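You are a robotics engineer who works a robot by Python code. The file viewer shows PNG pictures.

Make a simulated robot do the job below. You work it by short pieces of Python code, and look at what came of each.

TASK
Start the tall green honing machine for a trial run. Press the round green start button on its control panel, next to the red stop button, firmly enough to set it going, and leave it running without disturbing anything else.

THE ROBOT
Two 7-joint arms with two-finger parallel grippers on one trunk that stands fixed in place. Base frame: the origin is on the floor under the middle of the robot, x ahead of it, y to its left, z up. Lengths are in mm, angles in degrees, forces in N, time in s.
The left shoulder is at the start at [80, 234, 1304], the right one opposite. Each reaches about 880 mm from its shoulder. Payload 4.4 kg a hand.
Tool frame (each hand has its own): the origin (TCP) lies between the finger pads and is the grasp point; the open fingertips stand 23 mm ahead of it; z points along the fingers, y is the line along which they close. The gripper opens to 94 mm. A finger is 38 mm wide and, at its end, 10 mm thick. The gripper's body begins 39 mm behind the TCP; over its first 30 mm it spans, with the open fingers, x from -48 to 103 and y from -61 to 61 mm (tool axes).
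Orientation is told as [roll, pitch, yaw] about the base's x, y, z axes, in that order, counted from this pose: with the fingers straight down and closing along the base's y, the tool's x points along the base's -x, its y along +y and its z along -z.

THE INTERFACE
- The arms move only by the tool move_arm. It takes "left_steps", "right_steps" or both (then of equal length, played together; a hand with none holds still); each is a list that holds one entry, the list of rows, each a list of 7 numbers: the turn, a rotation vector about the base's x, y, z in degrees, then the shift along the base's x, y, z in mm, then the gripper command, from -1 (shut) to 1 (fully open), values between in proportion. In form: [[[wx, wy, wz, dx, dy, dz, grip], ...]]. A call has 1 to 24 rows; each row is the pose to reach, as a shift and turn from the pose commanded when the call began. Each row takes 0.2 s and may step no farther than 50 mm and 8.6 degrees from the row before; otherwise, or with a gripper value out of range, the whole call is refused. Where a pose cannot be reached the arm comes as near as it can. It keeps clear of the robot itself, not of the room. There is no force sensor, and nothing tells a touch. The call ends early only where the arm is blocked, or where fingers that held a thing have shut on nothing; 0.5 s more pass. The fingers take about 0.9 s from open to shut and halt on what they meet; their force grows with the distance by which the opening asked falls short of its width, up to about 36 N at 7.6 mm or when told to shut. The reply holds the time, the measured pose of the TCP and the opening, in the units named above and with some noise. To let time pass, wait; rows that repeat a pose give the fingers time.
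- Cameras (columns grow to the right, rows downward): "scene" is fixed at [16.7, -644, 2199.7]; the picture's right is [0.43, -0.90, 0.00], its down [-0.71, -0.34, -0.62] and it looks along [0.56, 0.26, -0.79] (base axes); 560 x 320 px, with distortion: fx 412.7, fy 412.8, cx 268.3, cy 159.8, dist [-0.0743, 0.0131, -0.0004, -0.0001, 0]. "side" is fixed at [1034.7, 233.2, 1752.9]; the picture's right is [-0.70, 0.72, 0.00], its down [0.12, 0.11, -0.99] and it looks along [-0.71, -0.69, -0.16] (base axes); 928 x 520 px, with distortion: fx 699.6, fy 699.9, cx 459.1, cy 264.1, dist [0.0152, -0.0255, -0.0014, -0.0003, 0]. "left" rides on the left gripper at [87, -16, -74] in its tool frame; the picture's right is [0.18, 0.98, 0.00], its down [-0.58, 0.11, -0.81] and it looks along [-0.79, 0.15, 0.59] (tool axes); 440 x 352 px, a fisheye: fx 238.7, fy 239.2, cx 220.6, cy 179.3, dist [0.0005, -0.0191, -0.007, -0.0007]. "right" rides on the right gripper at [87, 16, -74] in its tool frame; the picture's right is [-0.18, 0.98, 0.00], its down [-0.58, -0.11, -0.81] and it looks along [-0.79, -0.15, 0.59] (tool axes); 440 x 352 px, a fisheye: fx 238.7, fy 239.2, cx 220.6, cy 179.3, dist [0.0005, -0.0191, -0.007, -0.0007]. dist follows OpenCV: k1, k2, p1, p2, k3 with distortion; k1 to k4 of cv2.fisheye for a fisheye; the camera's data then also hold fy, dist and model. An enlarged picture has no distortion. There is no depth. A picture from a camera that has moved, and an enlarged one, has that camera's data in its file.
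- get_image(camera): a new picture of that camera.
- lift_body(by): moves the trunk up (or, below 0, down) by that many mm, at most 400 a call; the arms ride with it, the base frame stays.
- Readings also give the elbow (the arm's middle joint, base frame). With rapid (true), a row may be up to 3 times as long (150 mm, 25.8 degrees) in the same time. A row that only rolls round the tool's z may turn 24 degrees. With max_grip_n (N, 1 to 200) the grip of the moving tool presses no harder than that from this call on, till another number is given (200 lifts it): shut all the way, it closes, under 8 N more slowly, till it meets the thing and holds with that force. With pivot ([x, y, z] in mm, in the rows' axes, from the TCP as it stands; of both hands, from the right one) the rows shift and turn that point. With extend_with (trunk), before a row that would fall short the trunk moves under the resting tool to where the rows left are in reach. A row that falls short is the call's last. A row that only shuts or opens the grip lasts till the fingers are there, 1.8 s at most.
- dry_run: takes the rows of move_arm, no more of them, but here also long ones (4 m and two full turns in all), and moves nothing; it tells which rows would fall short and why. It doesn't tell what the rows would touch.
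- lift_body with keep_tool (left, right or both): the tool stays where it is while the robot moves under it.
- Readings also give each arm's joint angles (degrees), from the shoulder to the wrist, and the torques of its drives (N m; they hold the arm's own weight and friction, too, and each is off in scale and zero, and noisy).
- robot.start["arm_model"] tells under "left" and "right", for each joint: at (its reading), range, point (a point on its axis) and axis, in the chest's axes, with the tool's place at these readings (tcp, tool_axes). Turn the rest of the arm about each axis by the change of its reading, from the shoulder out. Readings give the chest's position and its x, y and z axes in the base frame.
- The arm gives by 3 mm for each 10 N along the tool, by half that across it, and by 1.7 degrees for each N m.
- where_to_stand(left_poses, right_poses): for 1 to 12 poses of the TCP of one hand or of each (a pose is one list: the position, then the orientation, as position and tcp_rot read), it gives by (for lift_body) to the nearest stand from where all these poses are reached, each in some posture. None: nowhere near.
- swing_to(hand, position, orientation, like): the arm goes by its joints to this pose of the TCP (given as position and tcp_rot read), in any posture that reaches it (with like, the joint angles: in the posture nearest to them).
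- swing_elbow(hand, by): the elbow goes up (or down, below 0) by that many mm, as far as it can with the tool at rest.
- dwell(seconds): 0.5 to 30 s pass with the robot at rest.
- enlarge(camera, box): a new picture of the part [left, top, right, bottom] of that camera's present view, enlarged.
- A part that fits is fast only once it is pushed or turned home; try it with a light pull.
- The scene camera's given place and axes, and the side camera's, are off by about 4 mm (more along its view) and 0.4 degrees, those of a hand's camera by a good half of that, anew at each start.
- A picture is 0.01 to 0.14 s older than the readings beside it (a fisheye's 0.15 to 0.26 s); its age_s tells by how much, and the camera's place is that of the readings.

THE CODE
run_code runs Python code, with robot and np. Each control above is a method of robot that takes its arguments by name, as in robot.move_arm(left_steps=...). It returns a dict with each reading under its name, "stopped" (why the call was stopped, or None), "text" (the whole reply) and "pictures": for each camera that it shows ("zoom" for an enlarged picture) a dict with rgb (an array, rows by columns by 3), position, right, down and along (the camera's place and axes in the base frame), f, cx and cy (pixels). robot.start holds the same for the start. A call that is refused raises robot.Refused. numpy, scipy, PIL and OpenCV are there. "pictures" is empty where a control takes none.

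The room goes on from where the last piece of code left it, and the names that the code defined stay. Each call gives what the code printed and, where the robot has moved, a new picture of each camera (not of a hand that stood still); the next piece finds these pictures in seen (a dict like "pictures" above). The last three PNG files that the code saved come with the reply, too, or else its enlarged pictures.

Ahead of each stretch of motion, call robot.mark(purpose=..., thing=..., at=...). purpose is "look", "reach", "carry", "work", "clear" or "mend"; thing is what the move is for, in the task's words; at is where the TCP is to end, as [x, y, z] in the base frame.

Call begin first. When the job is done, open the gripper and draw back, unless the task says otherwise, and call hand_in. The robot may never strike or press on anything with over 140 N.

Request:
begin()

```text
The code runs in /workdir/runs/start0.
time: 0.0
left_position: [457.4, -27.3, 1586.8]
left_tcp_rot: [0.0, 0.0, 0.0]
left_grip_width: 93.7
left_joint angles: [138.1, 37.6, -75.2, 65.5, -47.3, 115.2, -110.3]
left_joint torques: [19.07, 7.4, 5.45, -5.76, -0.04, -0.03, -0.13]
left_elbow: [329.6, 249.8, 1581.8]
right_position: [269.7, -279.1, 1596.6]
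right_tcp_rot: [0.1, -0.2, -0.1]
right_grip_width: 94.1
right_joint angles: [23.7, 146.7, 25.3, 96.1, -20.2, 115.2, -145.3]
right_joint torques: [2.95, 10.97, 3.26, -6.11, 0.14, 0.06, 0.02]
right_elbow: [17.0, -438.7, 1584.2]
trunk travel left (down, up): [-278.0, 111.0]
chest position: [43.7, -0.8, 1269.1]
chest axes: [[0.9986, 0.0002, -0.0536], [-0.0002, 1.0, 0.0], [0.0536, 0.0, 0.9986]]
at 0 s; pictures: scene, right, left, side
```

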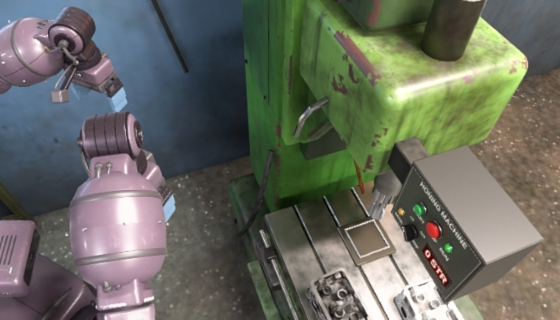

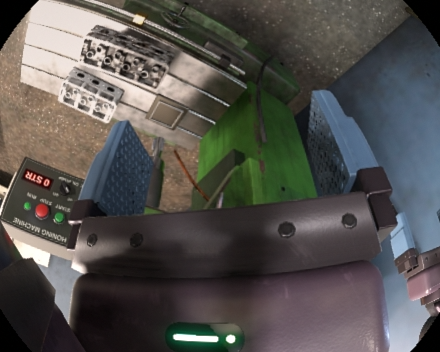

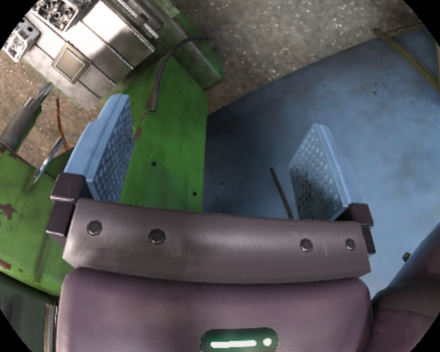

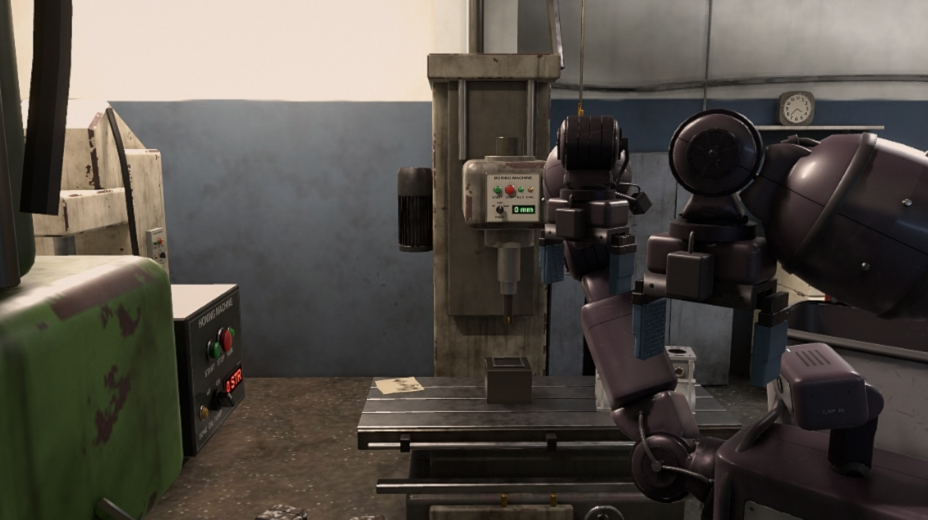

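```python
from PIL import Image
import cv2
Z={}
for name,cam,box in [('scene','scene',[385,160,495,300]),('side','side',[160,275,270,460]),('right','right',[0,150,95,250])]:
    r=robot.enlarge(camera=cam,box=box)
    p=r['pictures']['zoom']; Z[name]=p
    print(name,{k:(v if k!='rgb' else v.shape) for k,v in p.items()})
    Image.fromarray(p['rgb']).save(f'z_{name}.png')
print(robot.start['arm_model'])
print(robot.start.keys())
```

```text
scene {'position': array([  16.7, -644. , 2199.7]), 'right': array([ 0.4264, -0.9046,  0.    ]), 'down': array([-0.713 , -0.3361, -0.6154]), 'along': array([ 0.5567,  0.2624, -0.7882]), 'f': 908.5, 'cx': -106.9, 'cy': -0.5, 'age_s': 0.089, 'rgb': (318, 560, 3)}
side {'position': array([1034.7,  233.2, 1752.9]), 'right': array([-0.696,  0.718,  0.   ]), 'down': array([ 0.1184,  0.1148, -0.9863]), 'along': array([-0.7082, -0.6865, -0.1649]), 'f': 1962.5, 'cx': 1147.5, 'cy': -30.8, 'age_s': 0.093, 'rgb': (518, 928, 3)}
right {'position': array([ 182.6, -263.3, 1670.6]), 'right': array([0.1832, 0.9831, 0.0036]), 'down': array([ 0.5779, -0.1107,  0.8086]), 'along': array([ 0.7952, -0.146 , -0.5884]), 'f': 496.3, 'cx': 729.5, 'cy': 148.9, 'age_s': 0.188, 'rgb': (440, 440, 3)}
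{'left': {'at': [138.15, 37.56, -75.23, 65.48, -47.26, 115.16, -110.31], 'range': [[-66.0, 170.0], [-23.0, 147.0], [-147.0, 147.0], [2.0, 144.0], [-164.0, 164.0], [-115.0, 115.0], [-172.0, 172.0]], 'point': [[20.0, 170.8, 0.0], [34.6, 233.5, 36.4], [104.8, 247.7, 122.9], [269.9, 249.4, 328.9], [319.6, 172.2, 398.2], [388.1, -27.2, 502.0], [391.0, -27.3, 447.1]], 'axis': [[0.0, -0.9553, -0.2955], [-0.7448, -0.1972, 0.6374], [-0.6255, -0.1262, -0.7699], [0.7795, -0.0572, -0.6238], [-0.2911, 0.8487, -0.4416], [0.9364, 0.3474, 0.0502], [-0.0536, 0.0002, 0.9986]], 'slides': [False, False, False, False, False, False, False], 'tcp': [396.7, -27.3, 340.2], 'tool_axes': [[-0.9986, -0.0003, -0.0536], [-0.0003, 1.0, -0.0002], [0.0536, -0.0002, -0.9986]]}, 'right': {'at': [23.71, 146.68, 25.27, 96.12, -20.22, 115.16, -145.31], 'range': [[-66.0, 170.0], [-23.0, 147.0], [-147.0, 147.0], [2.0, 144.0], [-164.0, 164.0], [-115.0, 115.0], [-172.0, 172.0]], 'point': [[20.0, -170.8, 0.0], [28.8, -244.2, 1.8], [0.1, -307.7, 89.9], [-44.9, -441.4, 313.0], [28.9, -400.9, 391.4], [197.8, -280.2, 501.5], [201.0, -280.1, 446.6]], 'axis': [[0.0, -0.9553, 0.2955], [-0.9156, -0.1188, -0.3841], [-0.2557, -0.5652, 0.7843], [-0.6714, 0.6875, 0.2766], [0.7189, 0.5135, 0.4685], [-0.5678, 0.8226, -0.0305], [0.0574, 0.0026, -0.9983]], 'slides': [False, False, False, False, False, False, False], 'tcp': [207.1, -279.8, 339.8], 'tool_axes': [[-0.9984, 0.0007, -0.0574], [0.0006, 1.0, 0.0026], [0.0574, 0.0026, -0.9983]]}}
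dict_keys(['stopped', 'text', 'time', 'left_position', 'left_tcp_rot', 'left_grip_width', 'left_joint angles', 'left_joint torques', 'left_elbow', 'right_position', 'right_tcp_rot', 'right_grip_width', 'right_joint angles', 'right_joint torques', 'right_elbow', 'trunk travel left (down, up)', 'chest position', 'chest axes', 'pictures', 'arm_model'])
at 0 s; pictures: z_scene.png, z_side.png, z_right.png
```

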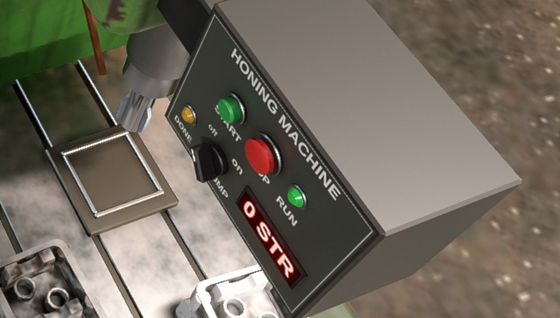

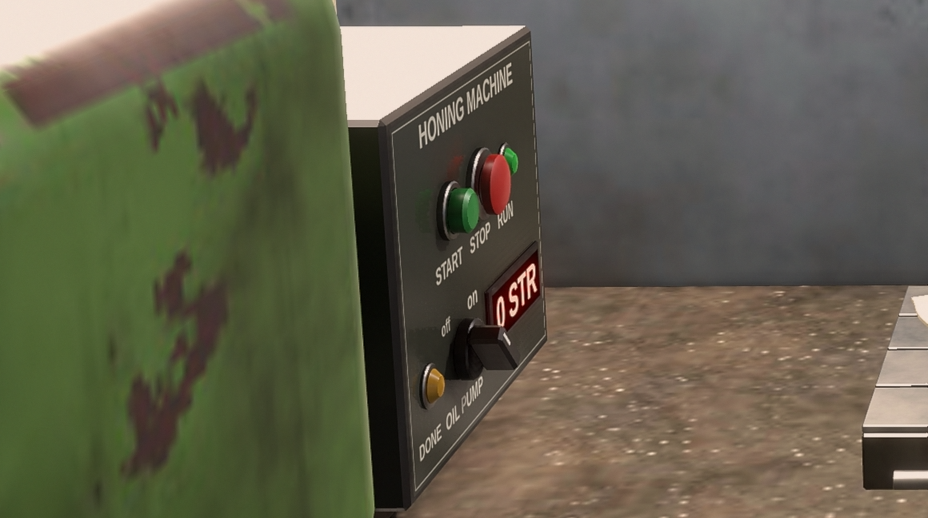

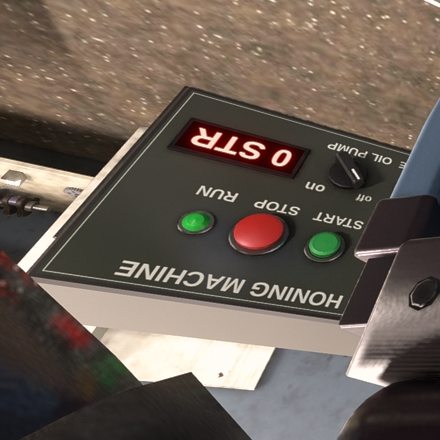

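```python
def ray(p,u,v):
    d=p['along']+p['right']*(u-p['cx'])/p['f']+p['down']*(v-p['cy'])/p['f']
    return np.array(p['position'],float),d/np.linalg.norm(d)
def tri(rs):
    A=np.zeros((3,3));b=np.zeros(3)
    for o,d in rs:
        M=np.eye(3)-np.outer(d,d);A+=M;b+=M@o
    x=np.linalg.solve(A,b)
    return x,[round(float(np.linalg.norm(np.cross(x-o,d))),1) for o,d in rs]
def proj(p,X):
    d=np.array(X)-p['position'];z=d@p['along']
    return np.array([p['cx']+p['f']*(d@p['right'])/z,p['cy']+p['f']*(d@p['down'])/z])
pts={'start':{'scene':(227.5,111),'side':(470.5,210),'right':(325,244.5)},
'stop':{'scene':(259,156),'side':(501,183),'right':(258,231)},
'run':{'scene':(295,197),'side':(513,160),'right':(197,222)},
'TR':{'scene':(376,235),'side':(528,37),'right':(42,275)},
'BR':{'scene':(294,313),'side':(544,337),'right':(196,92)},
'TL':{'scene':(217,15),'side':(392,132)},
'BL':{'scene':(170,116),'side':(415,494)},
'done':{'scene':(188,115),'side':(438,385)},
}
P={}
for k,v in pts.items():
    x,e=tri([ray(Z[c],*uv) for c,uv in v.items()]);P[k]=x
    print(k,x.round(1),e)
    if len(v)==3:
        for a,b in [('scene','side'),('scene','right'),('side','right')]:
            x,e=tri([ray(Z[c],*v[c]) for c in (a,b)]);print('   ',a,b,x.round(1),e)
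C=np.array([P[k] for k in ['TR','BR','TL','BL']]);c=C.mean(0)
print(np.linalg.svd(C-c))
Z2={}
for name,cam,box in [('scene','scene',[400,195,460,255]),('side','side',[190,315,250,385])]:
    r=robot.enlarge(camera=cam,box=box)
    p=r['pictures']['zoom']; Z2[name]=p
    Image.fromarray(p['rgb']).save(f'z_{name}.png')
```

```text
start [ 556.3 -740.2 1453.6] [1.1, 3.1, 2.3]
    scene side [ 556.8 -739.7 1451.9] [1.9, 1.9]
    scene right [ 555.6 -740.3 1456.1] [0.1, 0.1]
    side right [ 555.7 -740.  1453.3] [2.7, 2.7]
stop [ 519.3 -776.9 1454.1] [2.0, 3.3, 2.3]
    scene side [ 520.3 -776.1 1452.6] [2.3, 2.3]
    scene right [ 518.8 -777.  1456.7] [0.9, 0.9]
    side right [ 518.3 -777.2 1453.4] [2.6, 2.6]
run [ 492.2 -813.6 1454.8] [1.4, 2.8, 1.7]
    scene side [ 492.5 -813.4 1453.5] [1.9, 1.9]
    scene right [ 492.2 -814.  1456.6] [0.2, 0.2]
    side right [ 491.6 -812.9 1454.6] [2.2, 2.2]
TR [ 450.5 -864.3 1515.5] [1.5, 2.7, 3.6]
    scene side [ 450.  -865.1 1512.9] [0.5, 0.5]
    scene right [ 449.5 -863.5 1518.2] [2.1, 2.1]
    side right [ 451.3 -862.6 1516.2] [3.0, 3.0]
BR [ 452.  -864.6 1322.5] [2.0, 3.2, 1.7]
    scene side [ 452.3 -864.2 1321.3] [2.5, 2.5]
    scene right [ 452.3 -865.2 1324.4] [0.7, 0.7]
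    side right [ 451.1 -863.8 1322.3] [2.4, 2.4]
TL [ 614.5 -700.  1512.4] [1.3, 1.3]
BL [ 616.4 -699.6 1322.1] [2.7, 2.7]
done [ 593.3 -713.7 1370.3] [2.0, 2.0]
SVDResult(U=array([[-0.51683063,  0.48535862,  0.49730585,  0.5       ],
       [-0.48252982, -0.52107794, -0.4956236 ,  0.5       ],
       [ 0.4811003 ,  0.51397802, -0.50435017,  0.5       ],
       [ 0.51826014, -0.4782587 ,  0.50266792,  0.5       ]]), S=array([2.32606095e+02, 1.91573006e+02, 1.23721187e-01]), Vh=array([[ 0.70572589,  0.70751886, -0.03698683],
       [ 0.0219215 ,  0.03037418,  0.99929818],
       [-0.70814575,  0.70604141, -0.00592597]]))
at 0 s; pictures: z_scene.png, z_side.png
```

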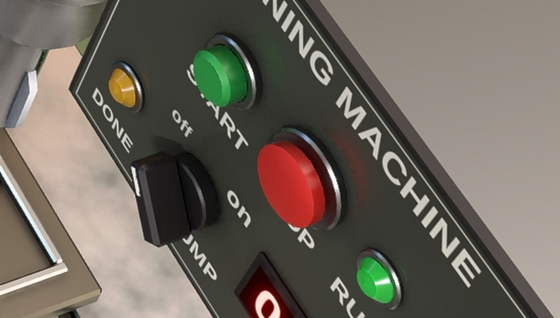

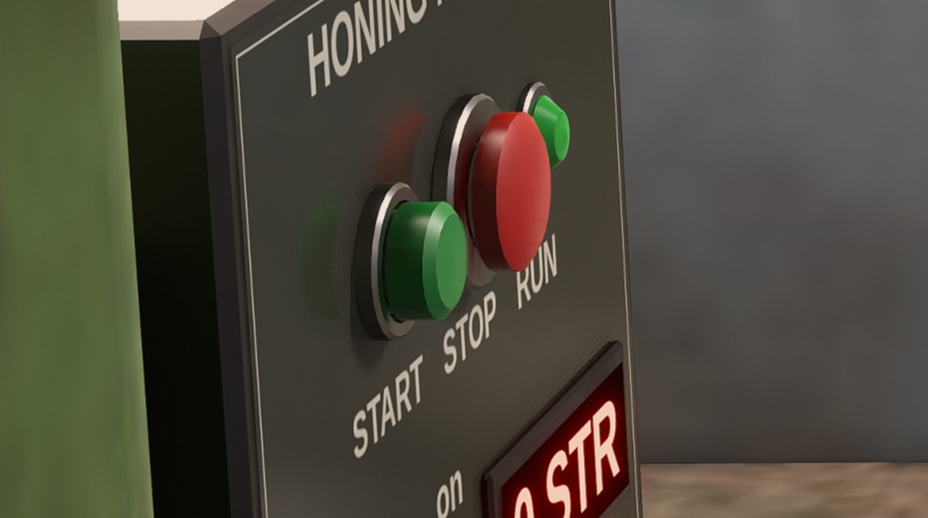

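```python
from scipy.spatial.transform import Rotation as Rot
n=np.array([-0.708,0.706,0]);n/=np.linalg.norm(n)
for k,a,b,rr in [('start',(207.5,79),(451,261),(325,244.5)),('stop',(286,186),(524,191),(258,231))]:
    x,e=tri([ray(Z2['scene'],*a),ray(Z2['side'],*b),ray(Z['right'],*rr)]);P[k]=x
    print(k,x.round(1),e,'out of panel',((x-c)@n).round(1))
R0=np.diag([-1.,1,-1])
def Rof(rpy): return Rot.from_euler('xyz',rpy,degrees=True).as_matrix()@R0
def rpy(R): return Rot.from_matrix(R@R0.T).as_euler('xyz',degrees=True)
p0=np.array(robot.start['right_position']);Rs=Rof(robot.start['right_tcp_rot'])
zt=-n;xt=np.array([0,0,-1.]);Rg=np.c_[xt,np.cross(zt,xt),zt]
goal=P['start']+n*(23+40)
rv=Rot.from_matrix(Rg@Rs.T).as_rotvec(degrees=True);print(goal,rv,np.linalg.norm(rv))
def ease(t,a=0.25):
    t=np.clip(t,0,1);v=1/(1-a)
    return v*t*t/(2*a) if t<a else (1-v*(1-t)**2/(2*a) if t>1-a else v*(t-a/2))
N=18;rows=[]
c1=p0+(goal-p0)*0.33;c2=goal+n*130
for i in range(1,N+1):
    s=ease(i/N);p=(1-s)**3*p0+3*(1-s)**2*s*c1+3*(1-s)*s*s*c2+s**3*goal
    rows.append([*(rv*ease(i/(N-1))),*(p-p0),max(-1,1-2*i/10)])
rows=np.array(rows);print(rows.round(1))
print(robot.dry_run(right_steps=[rows.tolist()])['text'])
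# head face, for clearance
r=robot.enlarge(camera='scene',box=[230,0,560,320]);Z3=r['pictures']['zoom'];Image.fromarray(Z3['rgb']).save('head.png')
```

```text
start [ 555.1 -737.9 1453.7] [0.7, 3.2, 3.2] out of panel 15.8
stop [ 519.  -776.4 1453.5] [1.2, 3.2, 2.9] out of panel 14.2
[ 510.50730083 -693.43492538 1453.68951508] [-35.18424977 -84.6935058  -35.15889219] 98.2194942834514
[[-3.000e-01 -8.000e-01 -3.000e-01  2.000e+00 -3.400e+00 -1.200e+00
   8.000e-01]
 [-1.300e+00 -3.100e+00 -1.300e+00  7.800e+00 -1.370e+01 -4.800e+00
   6.000e-01]
 [-2.900e+00 -7.000e+00 -2.900e+00  1.750e+01 -3.110e+01 -1.120e+01
   4.000e-01]
 [-5.200e+00 -1.250e+01 -5.200e+00  3.090e+01 -5.620e+01 -2.080e+01
   2.000e-01]
 [-7.900e+00 -1.910e+01 -7.900e+00  4.760e+01 -8.850e+01 -3.360e+01
   0.000e+00]
 [-1.070e+01 -2.570e+01 -1.070e+01  6.460e+01 -1.222e+02 -4.750e+01
  -2.000e-01]
 [-1.350e+01 -3.240e+01 -1.340e+01  8.150e+01 -1.563e+02 -6.150e+01
  -4.000e-01]
 [-1.620e+01 -3.900e+01 -1.620e+01  9.850e+01 -1.904e+02 -7.560e+01
  -6.000e-01]
 [-1.900e+01 -4.570e+01 -1.900e+01  1.157e+02 -2.240e+02 -8.910e+01
  -8.000e-01]
 [-2.170e+01 -5.230e+01 -2.170e+01  1.330e+02 -2.569e+02 -1.020e+02
  -1.000e+00]
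 [-2.450e+01 -5.900e+01 -2.450e+01  1.507e+02 -2.888e+02 -1.136e+02
  -1.000e+00]
 [-2.730e+01 -6.560e+01 -2.720e+01  1.687e+02 -3.191e+02 -1.238e+02
  -1.000e+00]
 [-3.000e+01 -7.220e+01 -3.000e+01  1.871e+02 -3.477e+02 -1.322e+02
  -1.000e+00]
 [-3.230e+01 -7.770e+01 -3.220e+01  2.055e+02 -3.735e+02 -1.383e+02
  -1.000e+00]
 [-3.390e+01 -8.160e+01 -3.390e+01  2.207e+02 -3.924e+02 -1.414e+02
  -1.000e+00]
 [-3.490e+01 -8.390e+01 -3.480e+01  2.318e+02 -4.050e+02 -1.426e+02
  -1.000e+00]
 [-3.520e+01 -8.470e+01 -3.520e+01  2.385e+02 -4.120e+02 -1.429e+02
  -1.000e+00]
 [-3.520e+01 -8.470e+01 -3.520e+01  2.408e+02 -4.143e+02 -1.429e+02
  -1.000e+00]]
every row is in reach
at 0 s; pictures: scene, side, head.png
```

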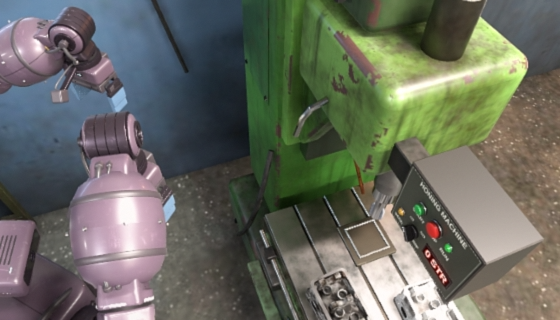

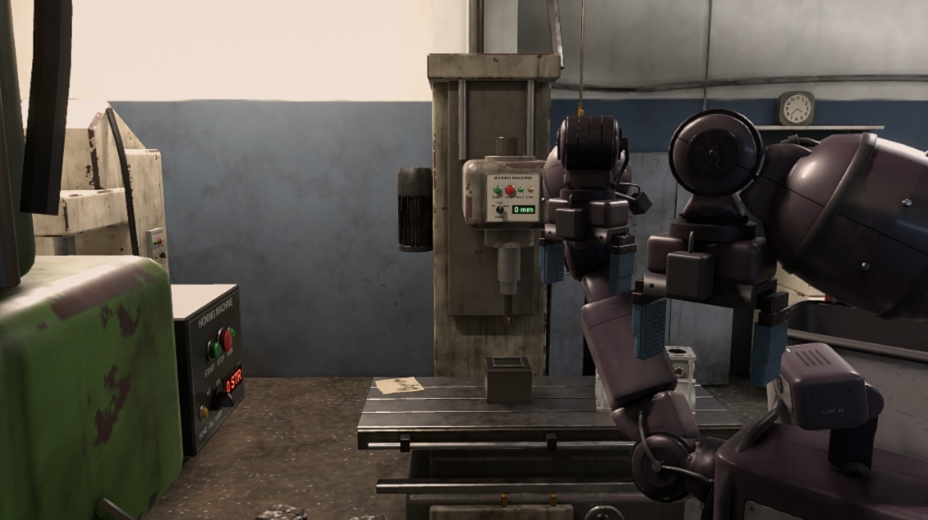

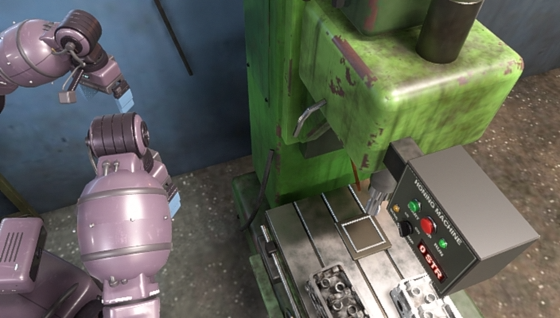

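```python
robot.mark(purpose='reach',thing='green start button',at=goal.round(1).tolist())
r=robot.move_arm(right_steps=[rows.tolist()]);print(r['text']);r1=r
Z4={}
for name,box in [('scene',[370,170,460,260]),('side',[185,305,285,395]),('right',[120,60,320,260])]:
    p=robot.enlarge(camera=name,box=box)['pictures']['zoom'];Z4[name]=p
    print(name,'start->',proj(p,P['start']).round(1),'tip->',proj(p,np.array(r['right_position'])+Rof(r['right_tcp_rot'])[:,2]*23).round(1))
    Image.fromarray(p['rgb']).save(f'z_{name}.png')
```

```text
time: 4.7
left_position: [457.2, -27.1, 1587.0]
left_tcp_rot: [0.0, 0.0, 0.0]
left_grip_width: 93.7
left_joint angles: [138.1, 37.6, -75.2, 65.5, -47.3, 115.2, -110.3]
left_joint torques: [18.76, 7.51, 6.63, -5.31, 0.02, -0.03, -0.13]
left_elbow: [329.6, 249.8, 1581.8]
right_position: [509.5, -693.5, 1454.6]
right_tcp_rot: [-132.9, -89.7, 88.1]
right_grip_width: 0.0
right_joint angles: [65.3, 119.6, -57.5, 104.4, -154.4, 50.6, -92.9]
right_joint torques: [7.83, 16.58, 8.13, -3.12, -0.82, 0.08, 0.06]
right_elbow: [49.7, -583.5, 1428.2]
right joints allow a turn about the tool's z of: [270.0, -80.0]
trunk travel left (down, up): [-278.0, 111.0]
chest position: [43.6, -0.7, 1269.1]
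chest axes: [[0.9986, 0.0, -0.0536], [0.0, 1.0, -0.0001], [0.0536, 0.0001, 0.9986]]
scene start-> [284.9 140.9] tip-> [227.2 160.9]
side start-> [365.1 248.5] tip-> [521.9 243.3]
right start-> [223.4  97.2] tip-> [222.  182.6]
at 5 s; pictures: scene, right, side, z_scene.png, z_side.png, z_right.png
```

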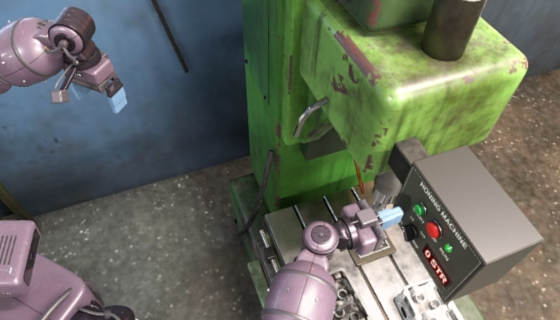

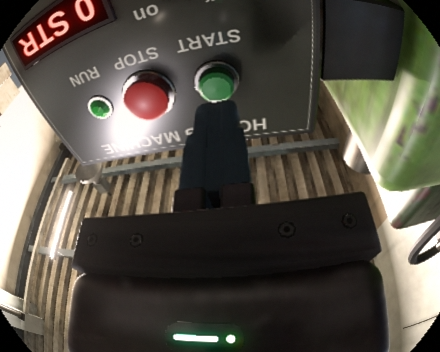

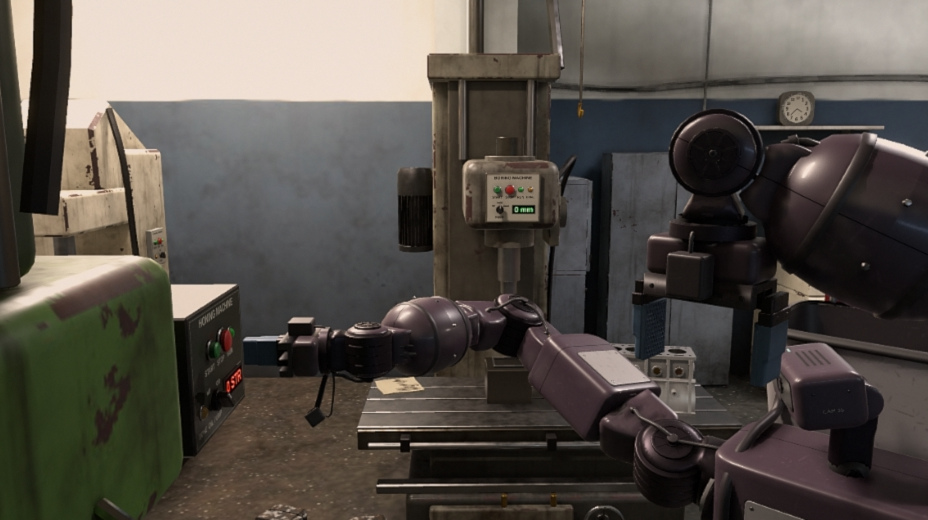

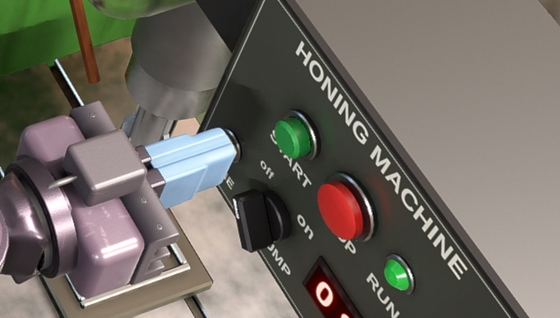

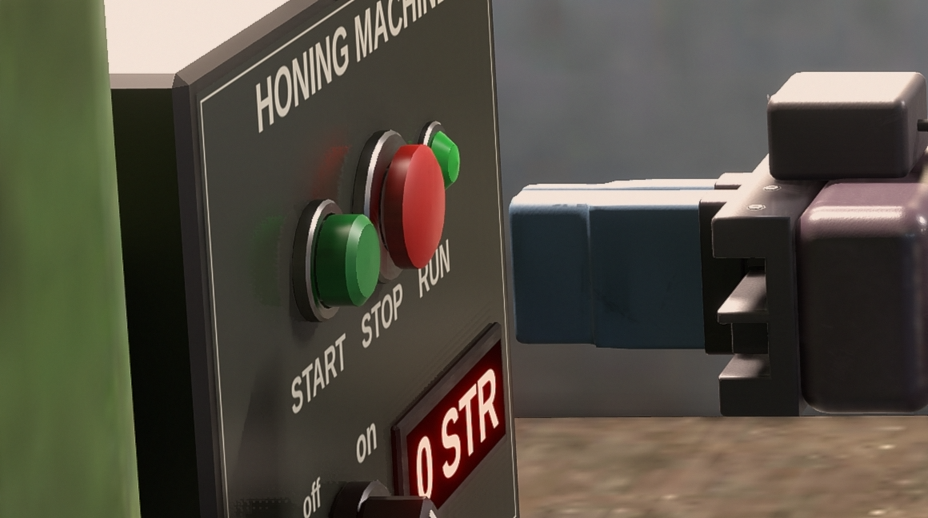

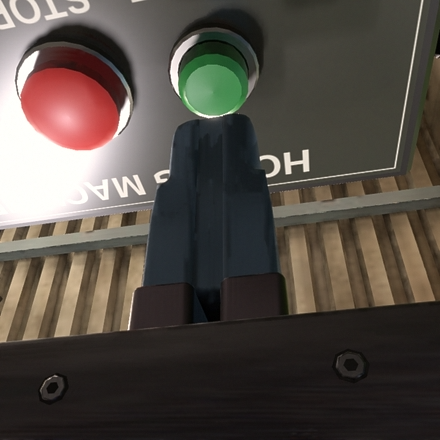

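```python
ds=[5,15,26,34,39,43,46,49,51]
lat=np.array([-0.706,-0.708,0])*0.8
rows2=[[0,0,0,*(zt*d+lat*min(1,d/30)),-1] for d in ds]
robot.mark(purpose='work',thing='green start button',at=(goal+zt*51+lat).round(1).tolist())
r=robot.move_arm(right_steps=[rows2]);print(r['text']);r2=r
print('advance',(np.array(r2['right_position'])-np.array(r1['right_position']))@zt)
for name,box in [('scene',[350,160,480,300]),('side',[175,295,285,430])]:
    p=robot.enlarge(camera=name,box=box)['pictures']['zoom']
    Image.fromarray(p['rgb']).save(f'z_{name}.png')
```

```text
time: 6.7
left_position: [457.0, -25.8, 1586.9]
left_tcp_rot: [0.0, -0.1, 0.0]
left_grip_width: 93.7
left_joint angles: [138.1, 37.6, -75.2, 65.5, -47.3, 115.2, -110.3]
left_joint torques: [19.49, 7.57, 6.01, -5.55, -0.02, 0.06, -0.19]
left_elbow: [329.6, 249.8, 1581.8]
right_position: [541.3, -726.1, 1453.0]
right_tcp_rot: [-106.0, -89.8, 61.0]
right_grip_width: 0.0
right_joint angles: [64.7, 113.7, -56.4, 94.4, -154.4, 46.6, -97.2]
right_joint torques: [10.68, 16.54, 9.05, -4.61, -1.15, -0.34, -0.06]
right_elbow: [86.1, -593.0, 1412.0]
right joints allow a turn about the tool's z of: [270.0, -70.0]
trunk travel left (down, up): [-278.0, 111.0]
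chest position: [42.3, 0.7, 1267.7]
chest axes: [[0.9986, -0.0001, -0.0528], [0.0, 1.0, -0.0006], [0.0528, 0.0006, 0.9986]]
advance 45.53683103702174
at 8 s; pictures: scene, right, side, z_scene.png, z_side.png
```

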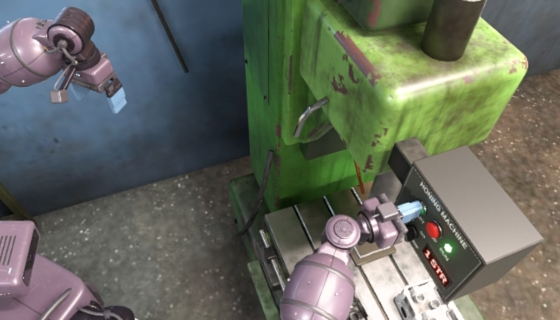

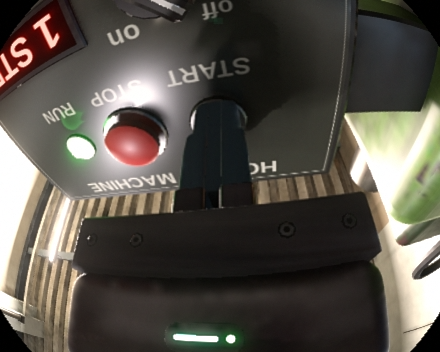

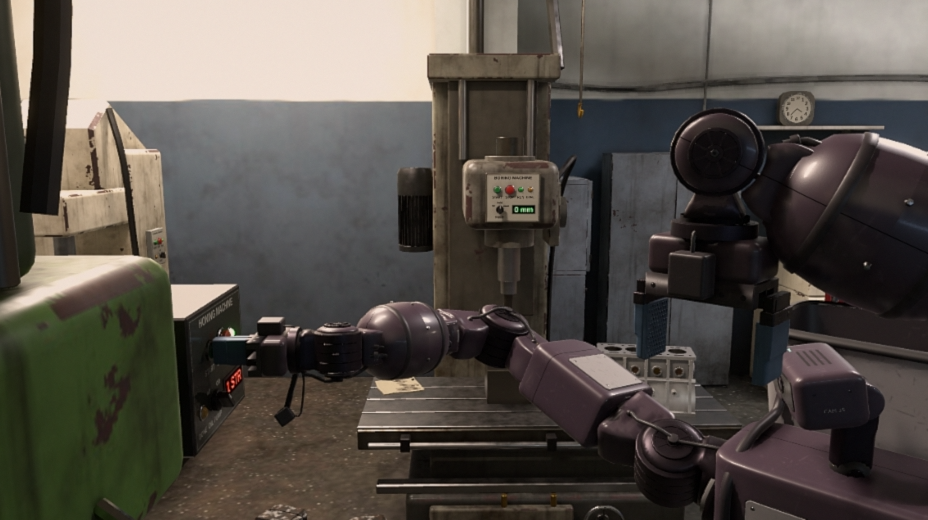

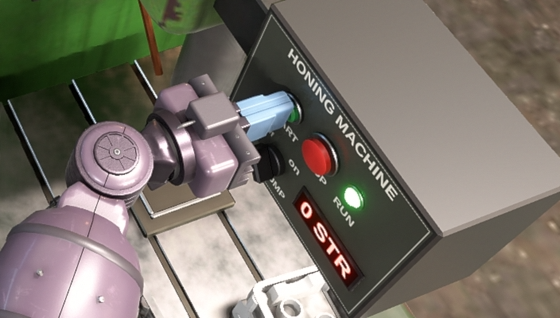

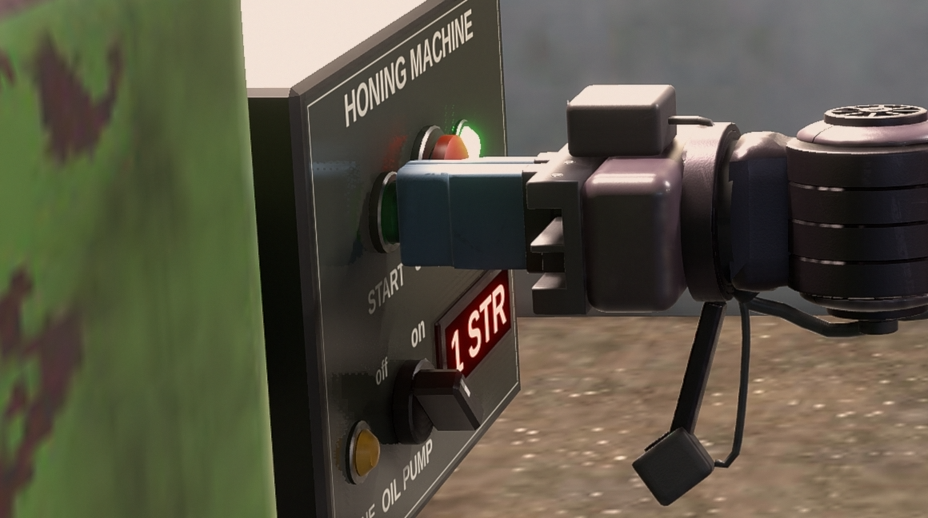

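```python
ds=[6,22,48,78,108,134,152,160]
gs=[-1,-1,-1,-0.6,-0.15,0.3,0.7,1]
robot.mark(purpose='clear',thing='green start button',at=(goal+zt*(51-160)+lat).round(1).tolist())
r=robot.move_arm(right_steps=[[[0,0,0,*(n*d),g] for d,g in zip(ds,gs)]]);print(r['text'])
for name,box in [('scene',[350,160,480,300]),('side',[175,295,285,430])]:
    p=robot.enlarge(camera=name,box=box)['pictures']['zoom']
    Image.fromarray(p['rgb']).save(f'z_{name}.png')
```

```text
time: 10.9
left_position: [459.0, -27.3, 1586.2]
left_tcp_rot: [0.0, 0.0, 0.0]
left_grip_width: 93.7
left_joint angles: [138.1, 37.6, -75.2, 65.5, -47.3, 115.2, -110.3]
left_joint torques: [19.72, 8.19, 5.92, -5.1, 0.06, 0.05, -0.06]
left_elbow: [329.6, 249.8, 1581.8]
right_position: [432.1, -617.4, 1454.4]
right_tcp_rot: [-87.7, -89.9, 42.6]
right_grip_width: 93.7
right_joint angles: [68.5, 132.2, -58.4, 124.5, -151.1, 58.4, -87.5]
right_joint torques: [3.4, 12.42, 7.42, -3.68, -0.76, 0.11, -0.05]
right_elbow: [-24.5, -557.8, 1451.2]
right joints allow a turn about the tool's z of: [280.0, -110.0]
trunk travel left (down, up): [-278.0, 111.0]
chest position: [44.3, -0.6, 1269.7]
chest axes: [[0.9986, 0.0, -0.0536], [0.0, 1.0, 0.0001], [0.0536, -0.0001, 0.9986]]
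at 12 s; pictures: scene, right, side, z_scene.png, z_side.png
```

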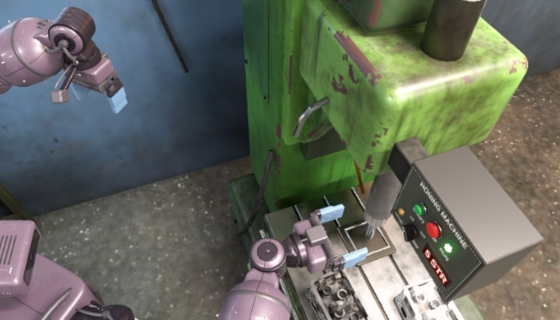

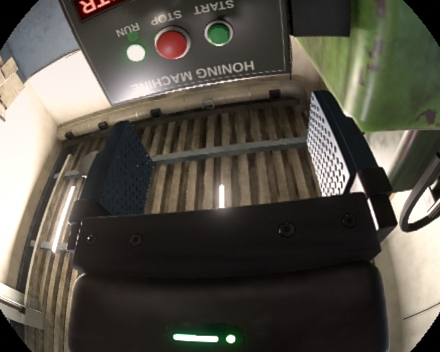

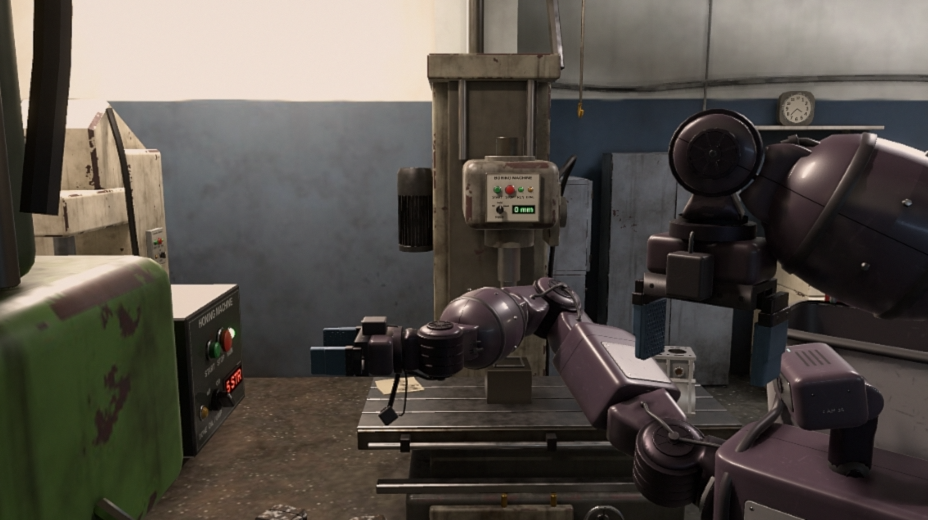

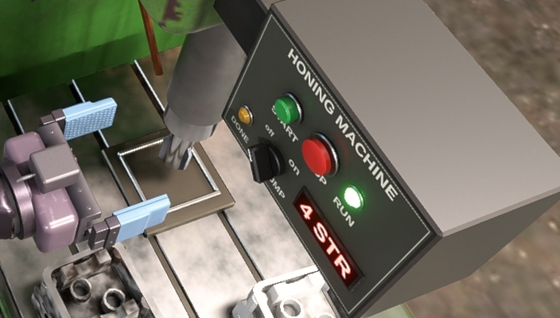

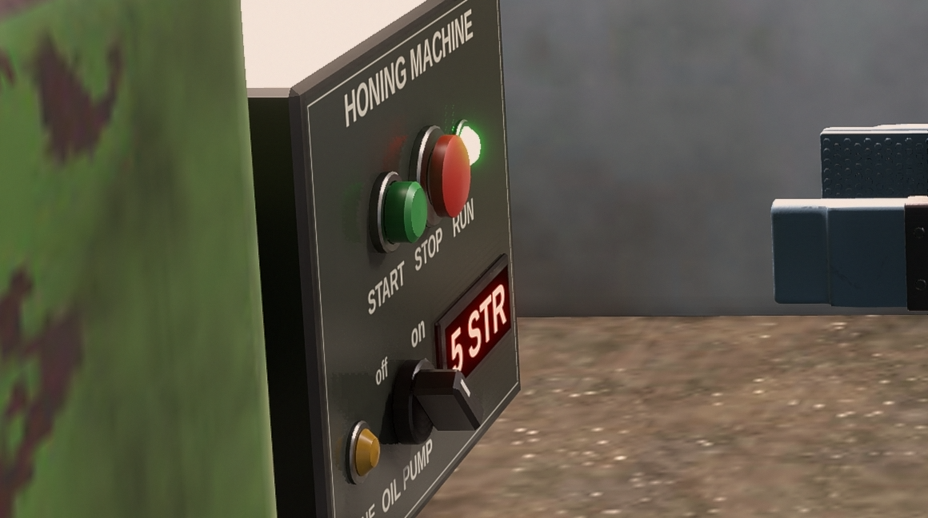

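Request:
hand_in()

```text
Handed in.
```

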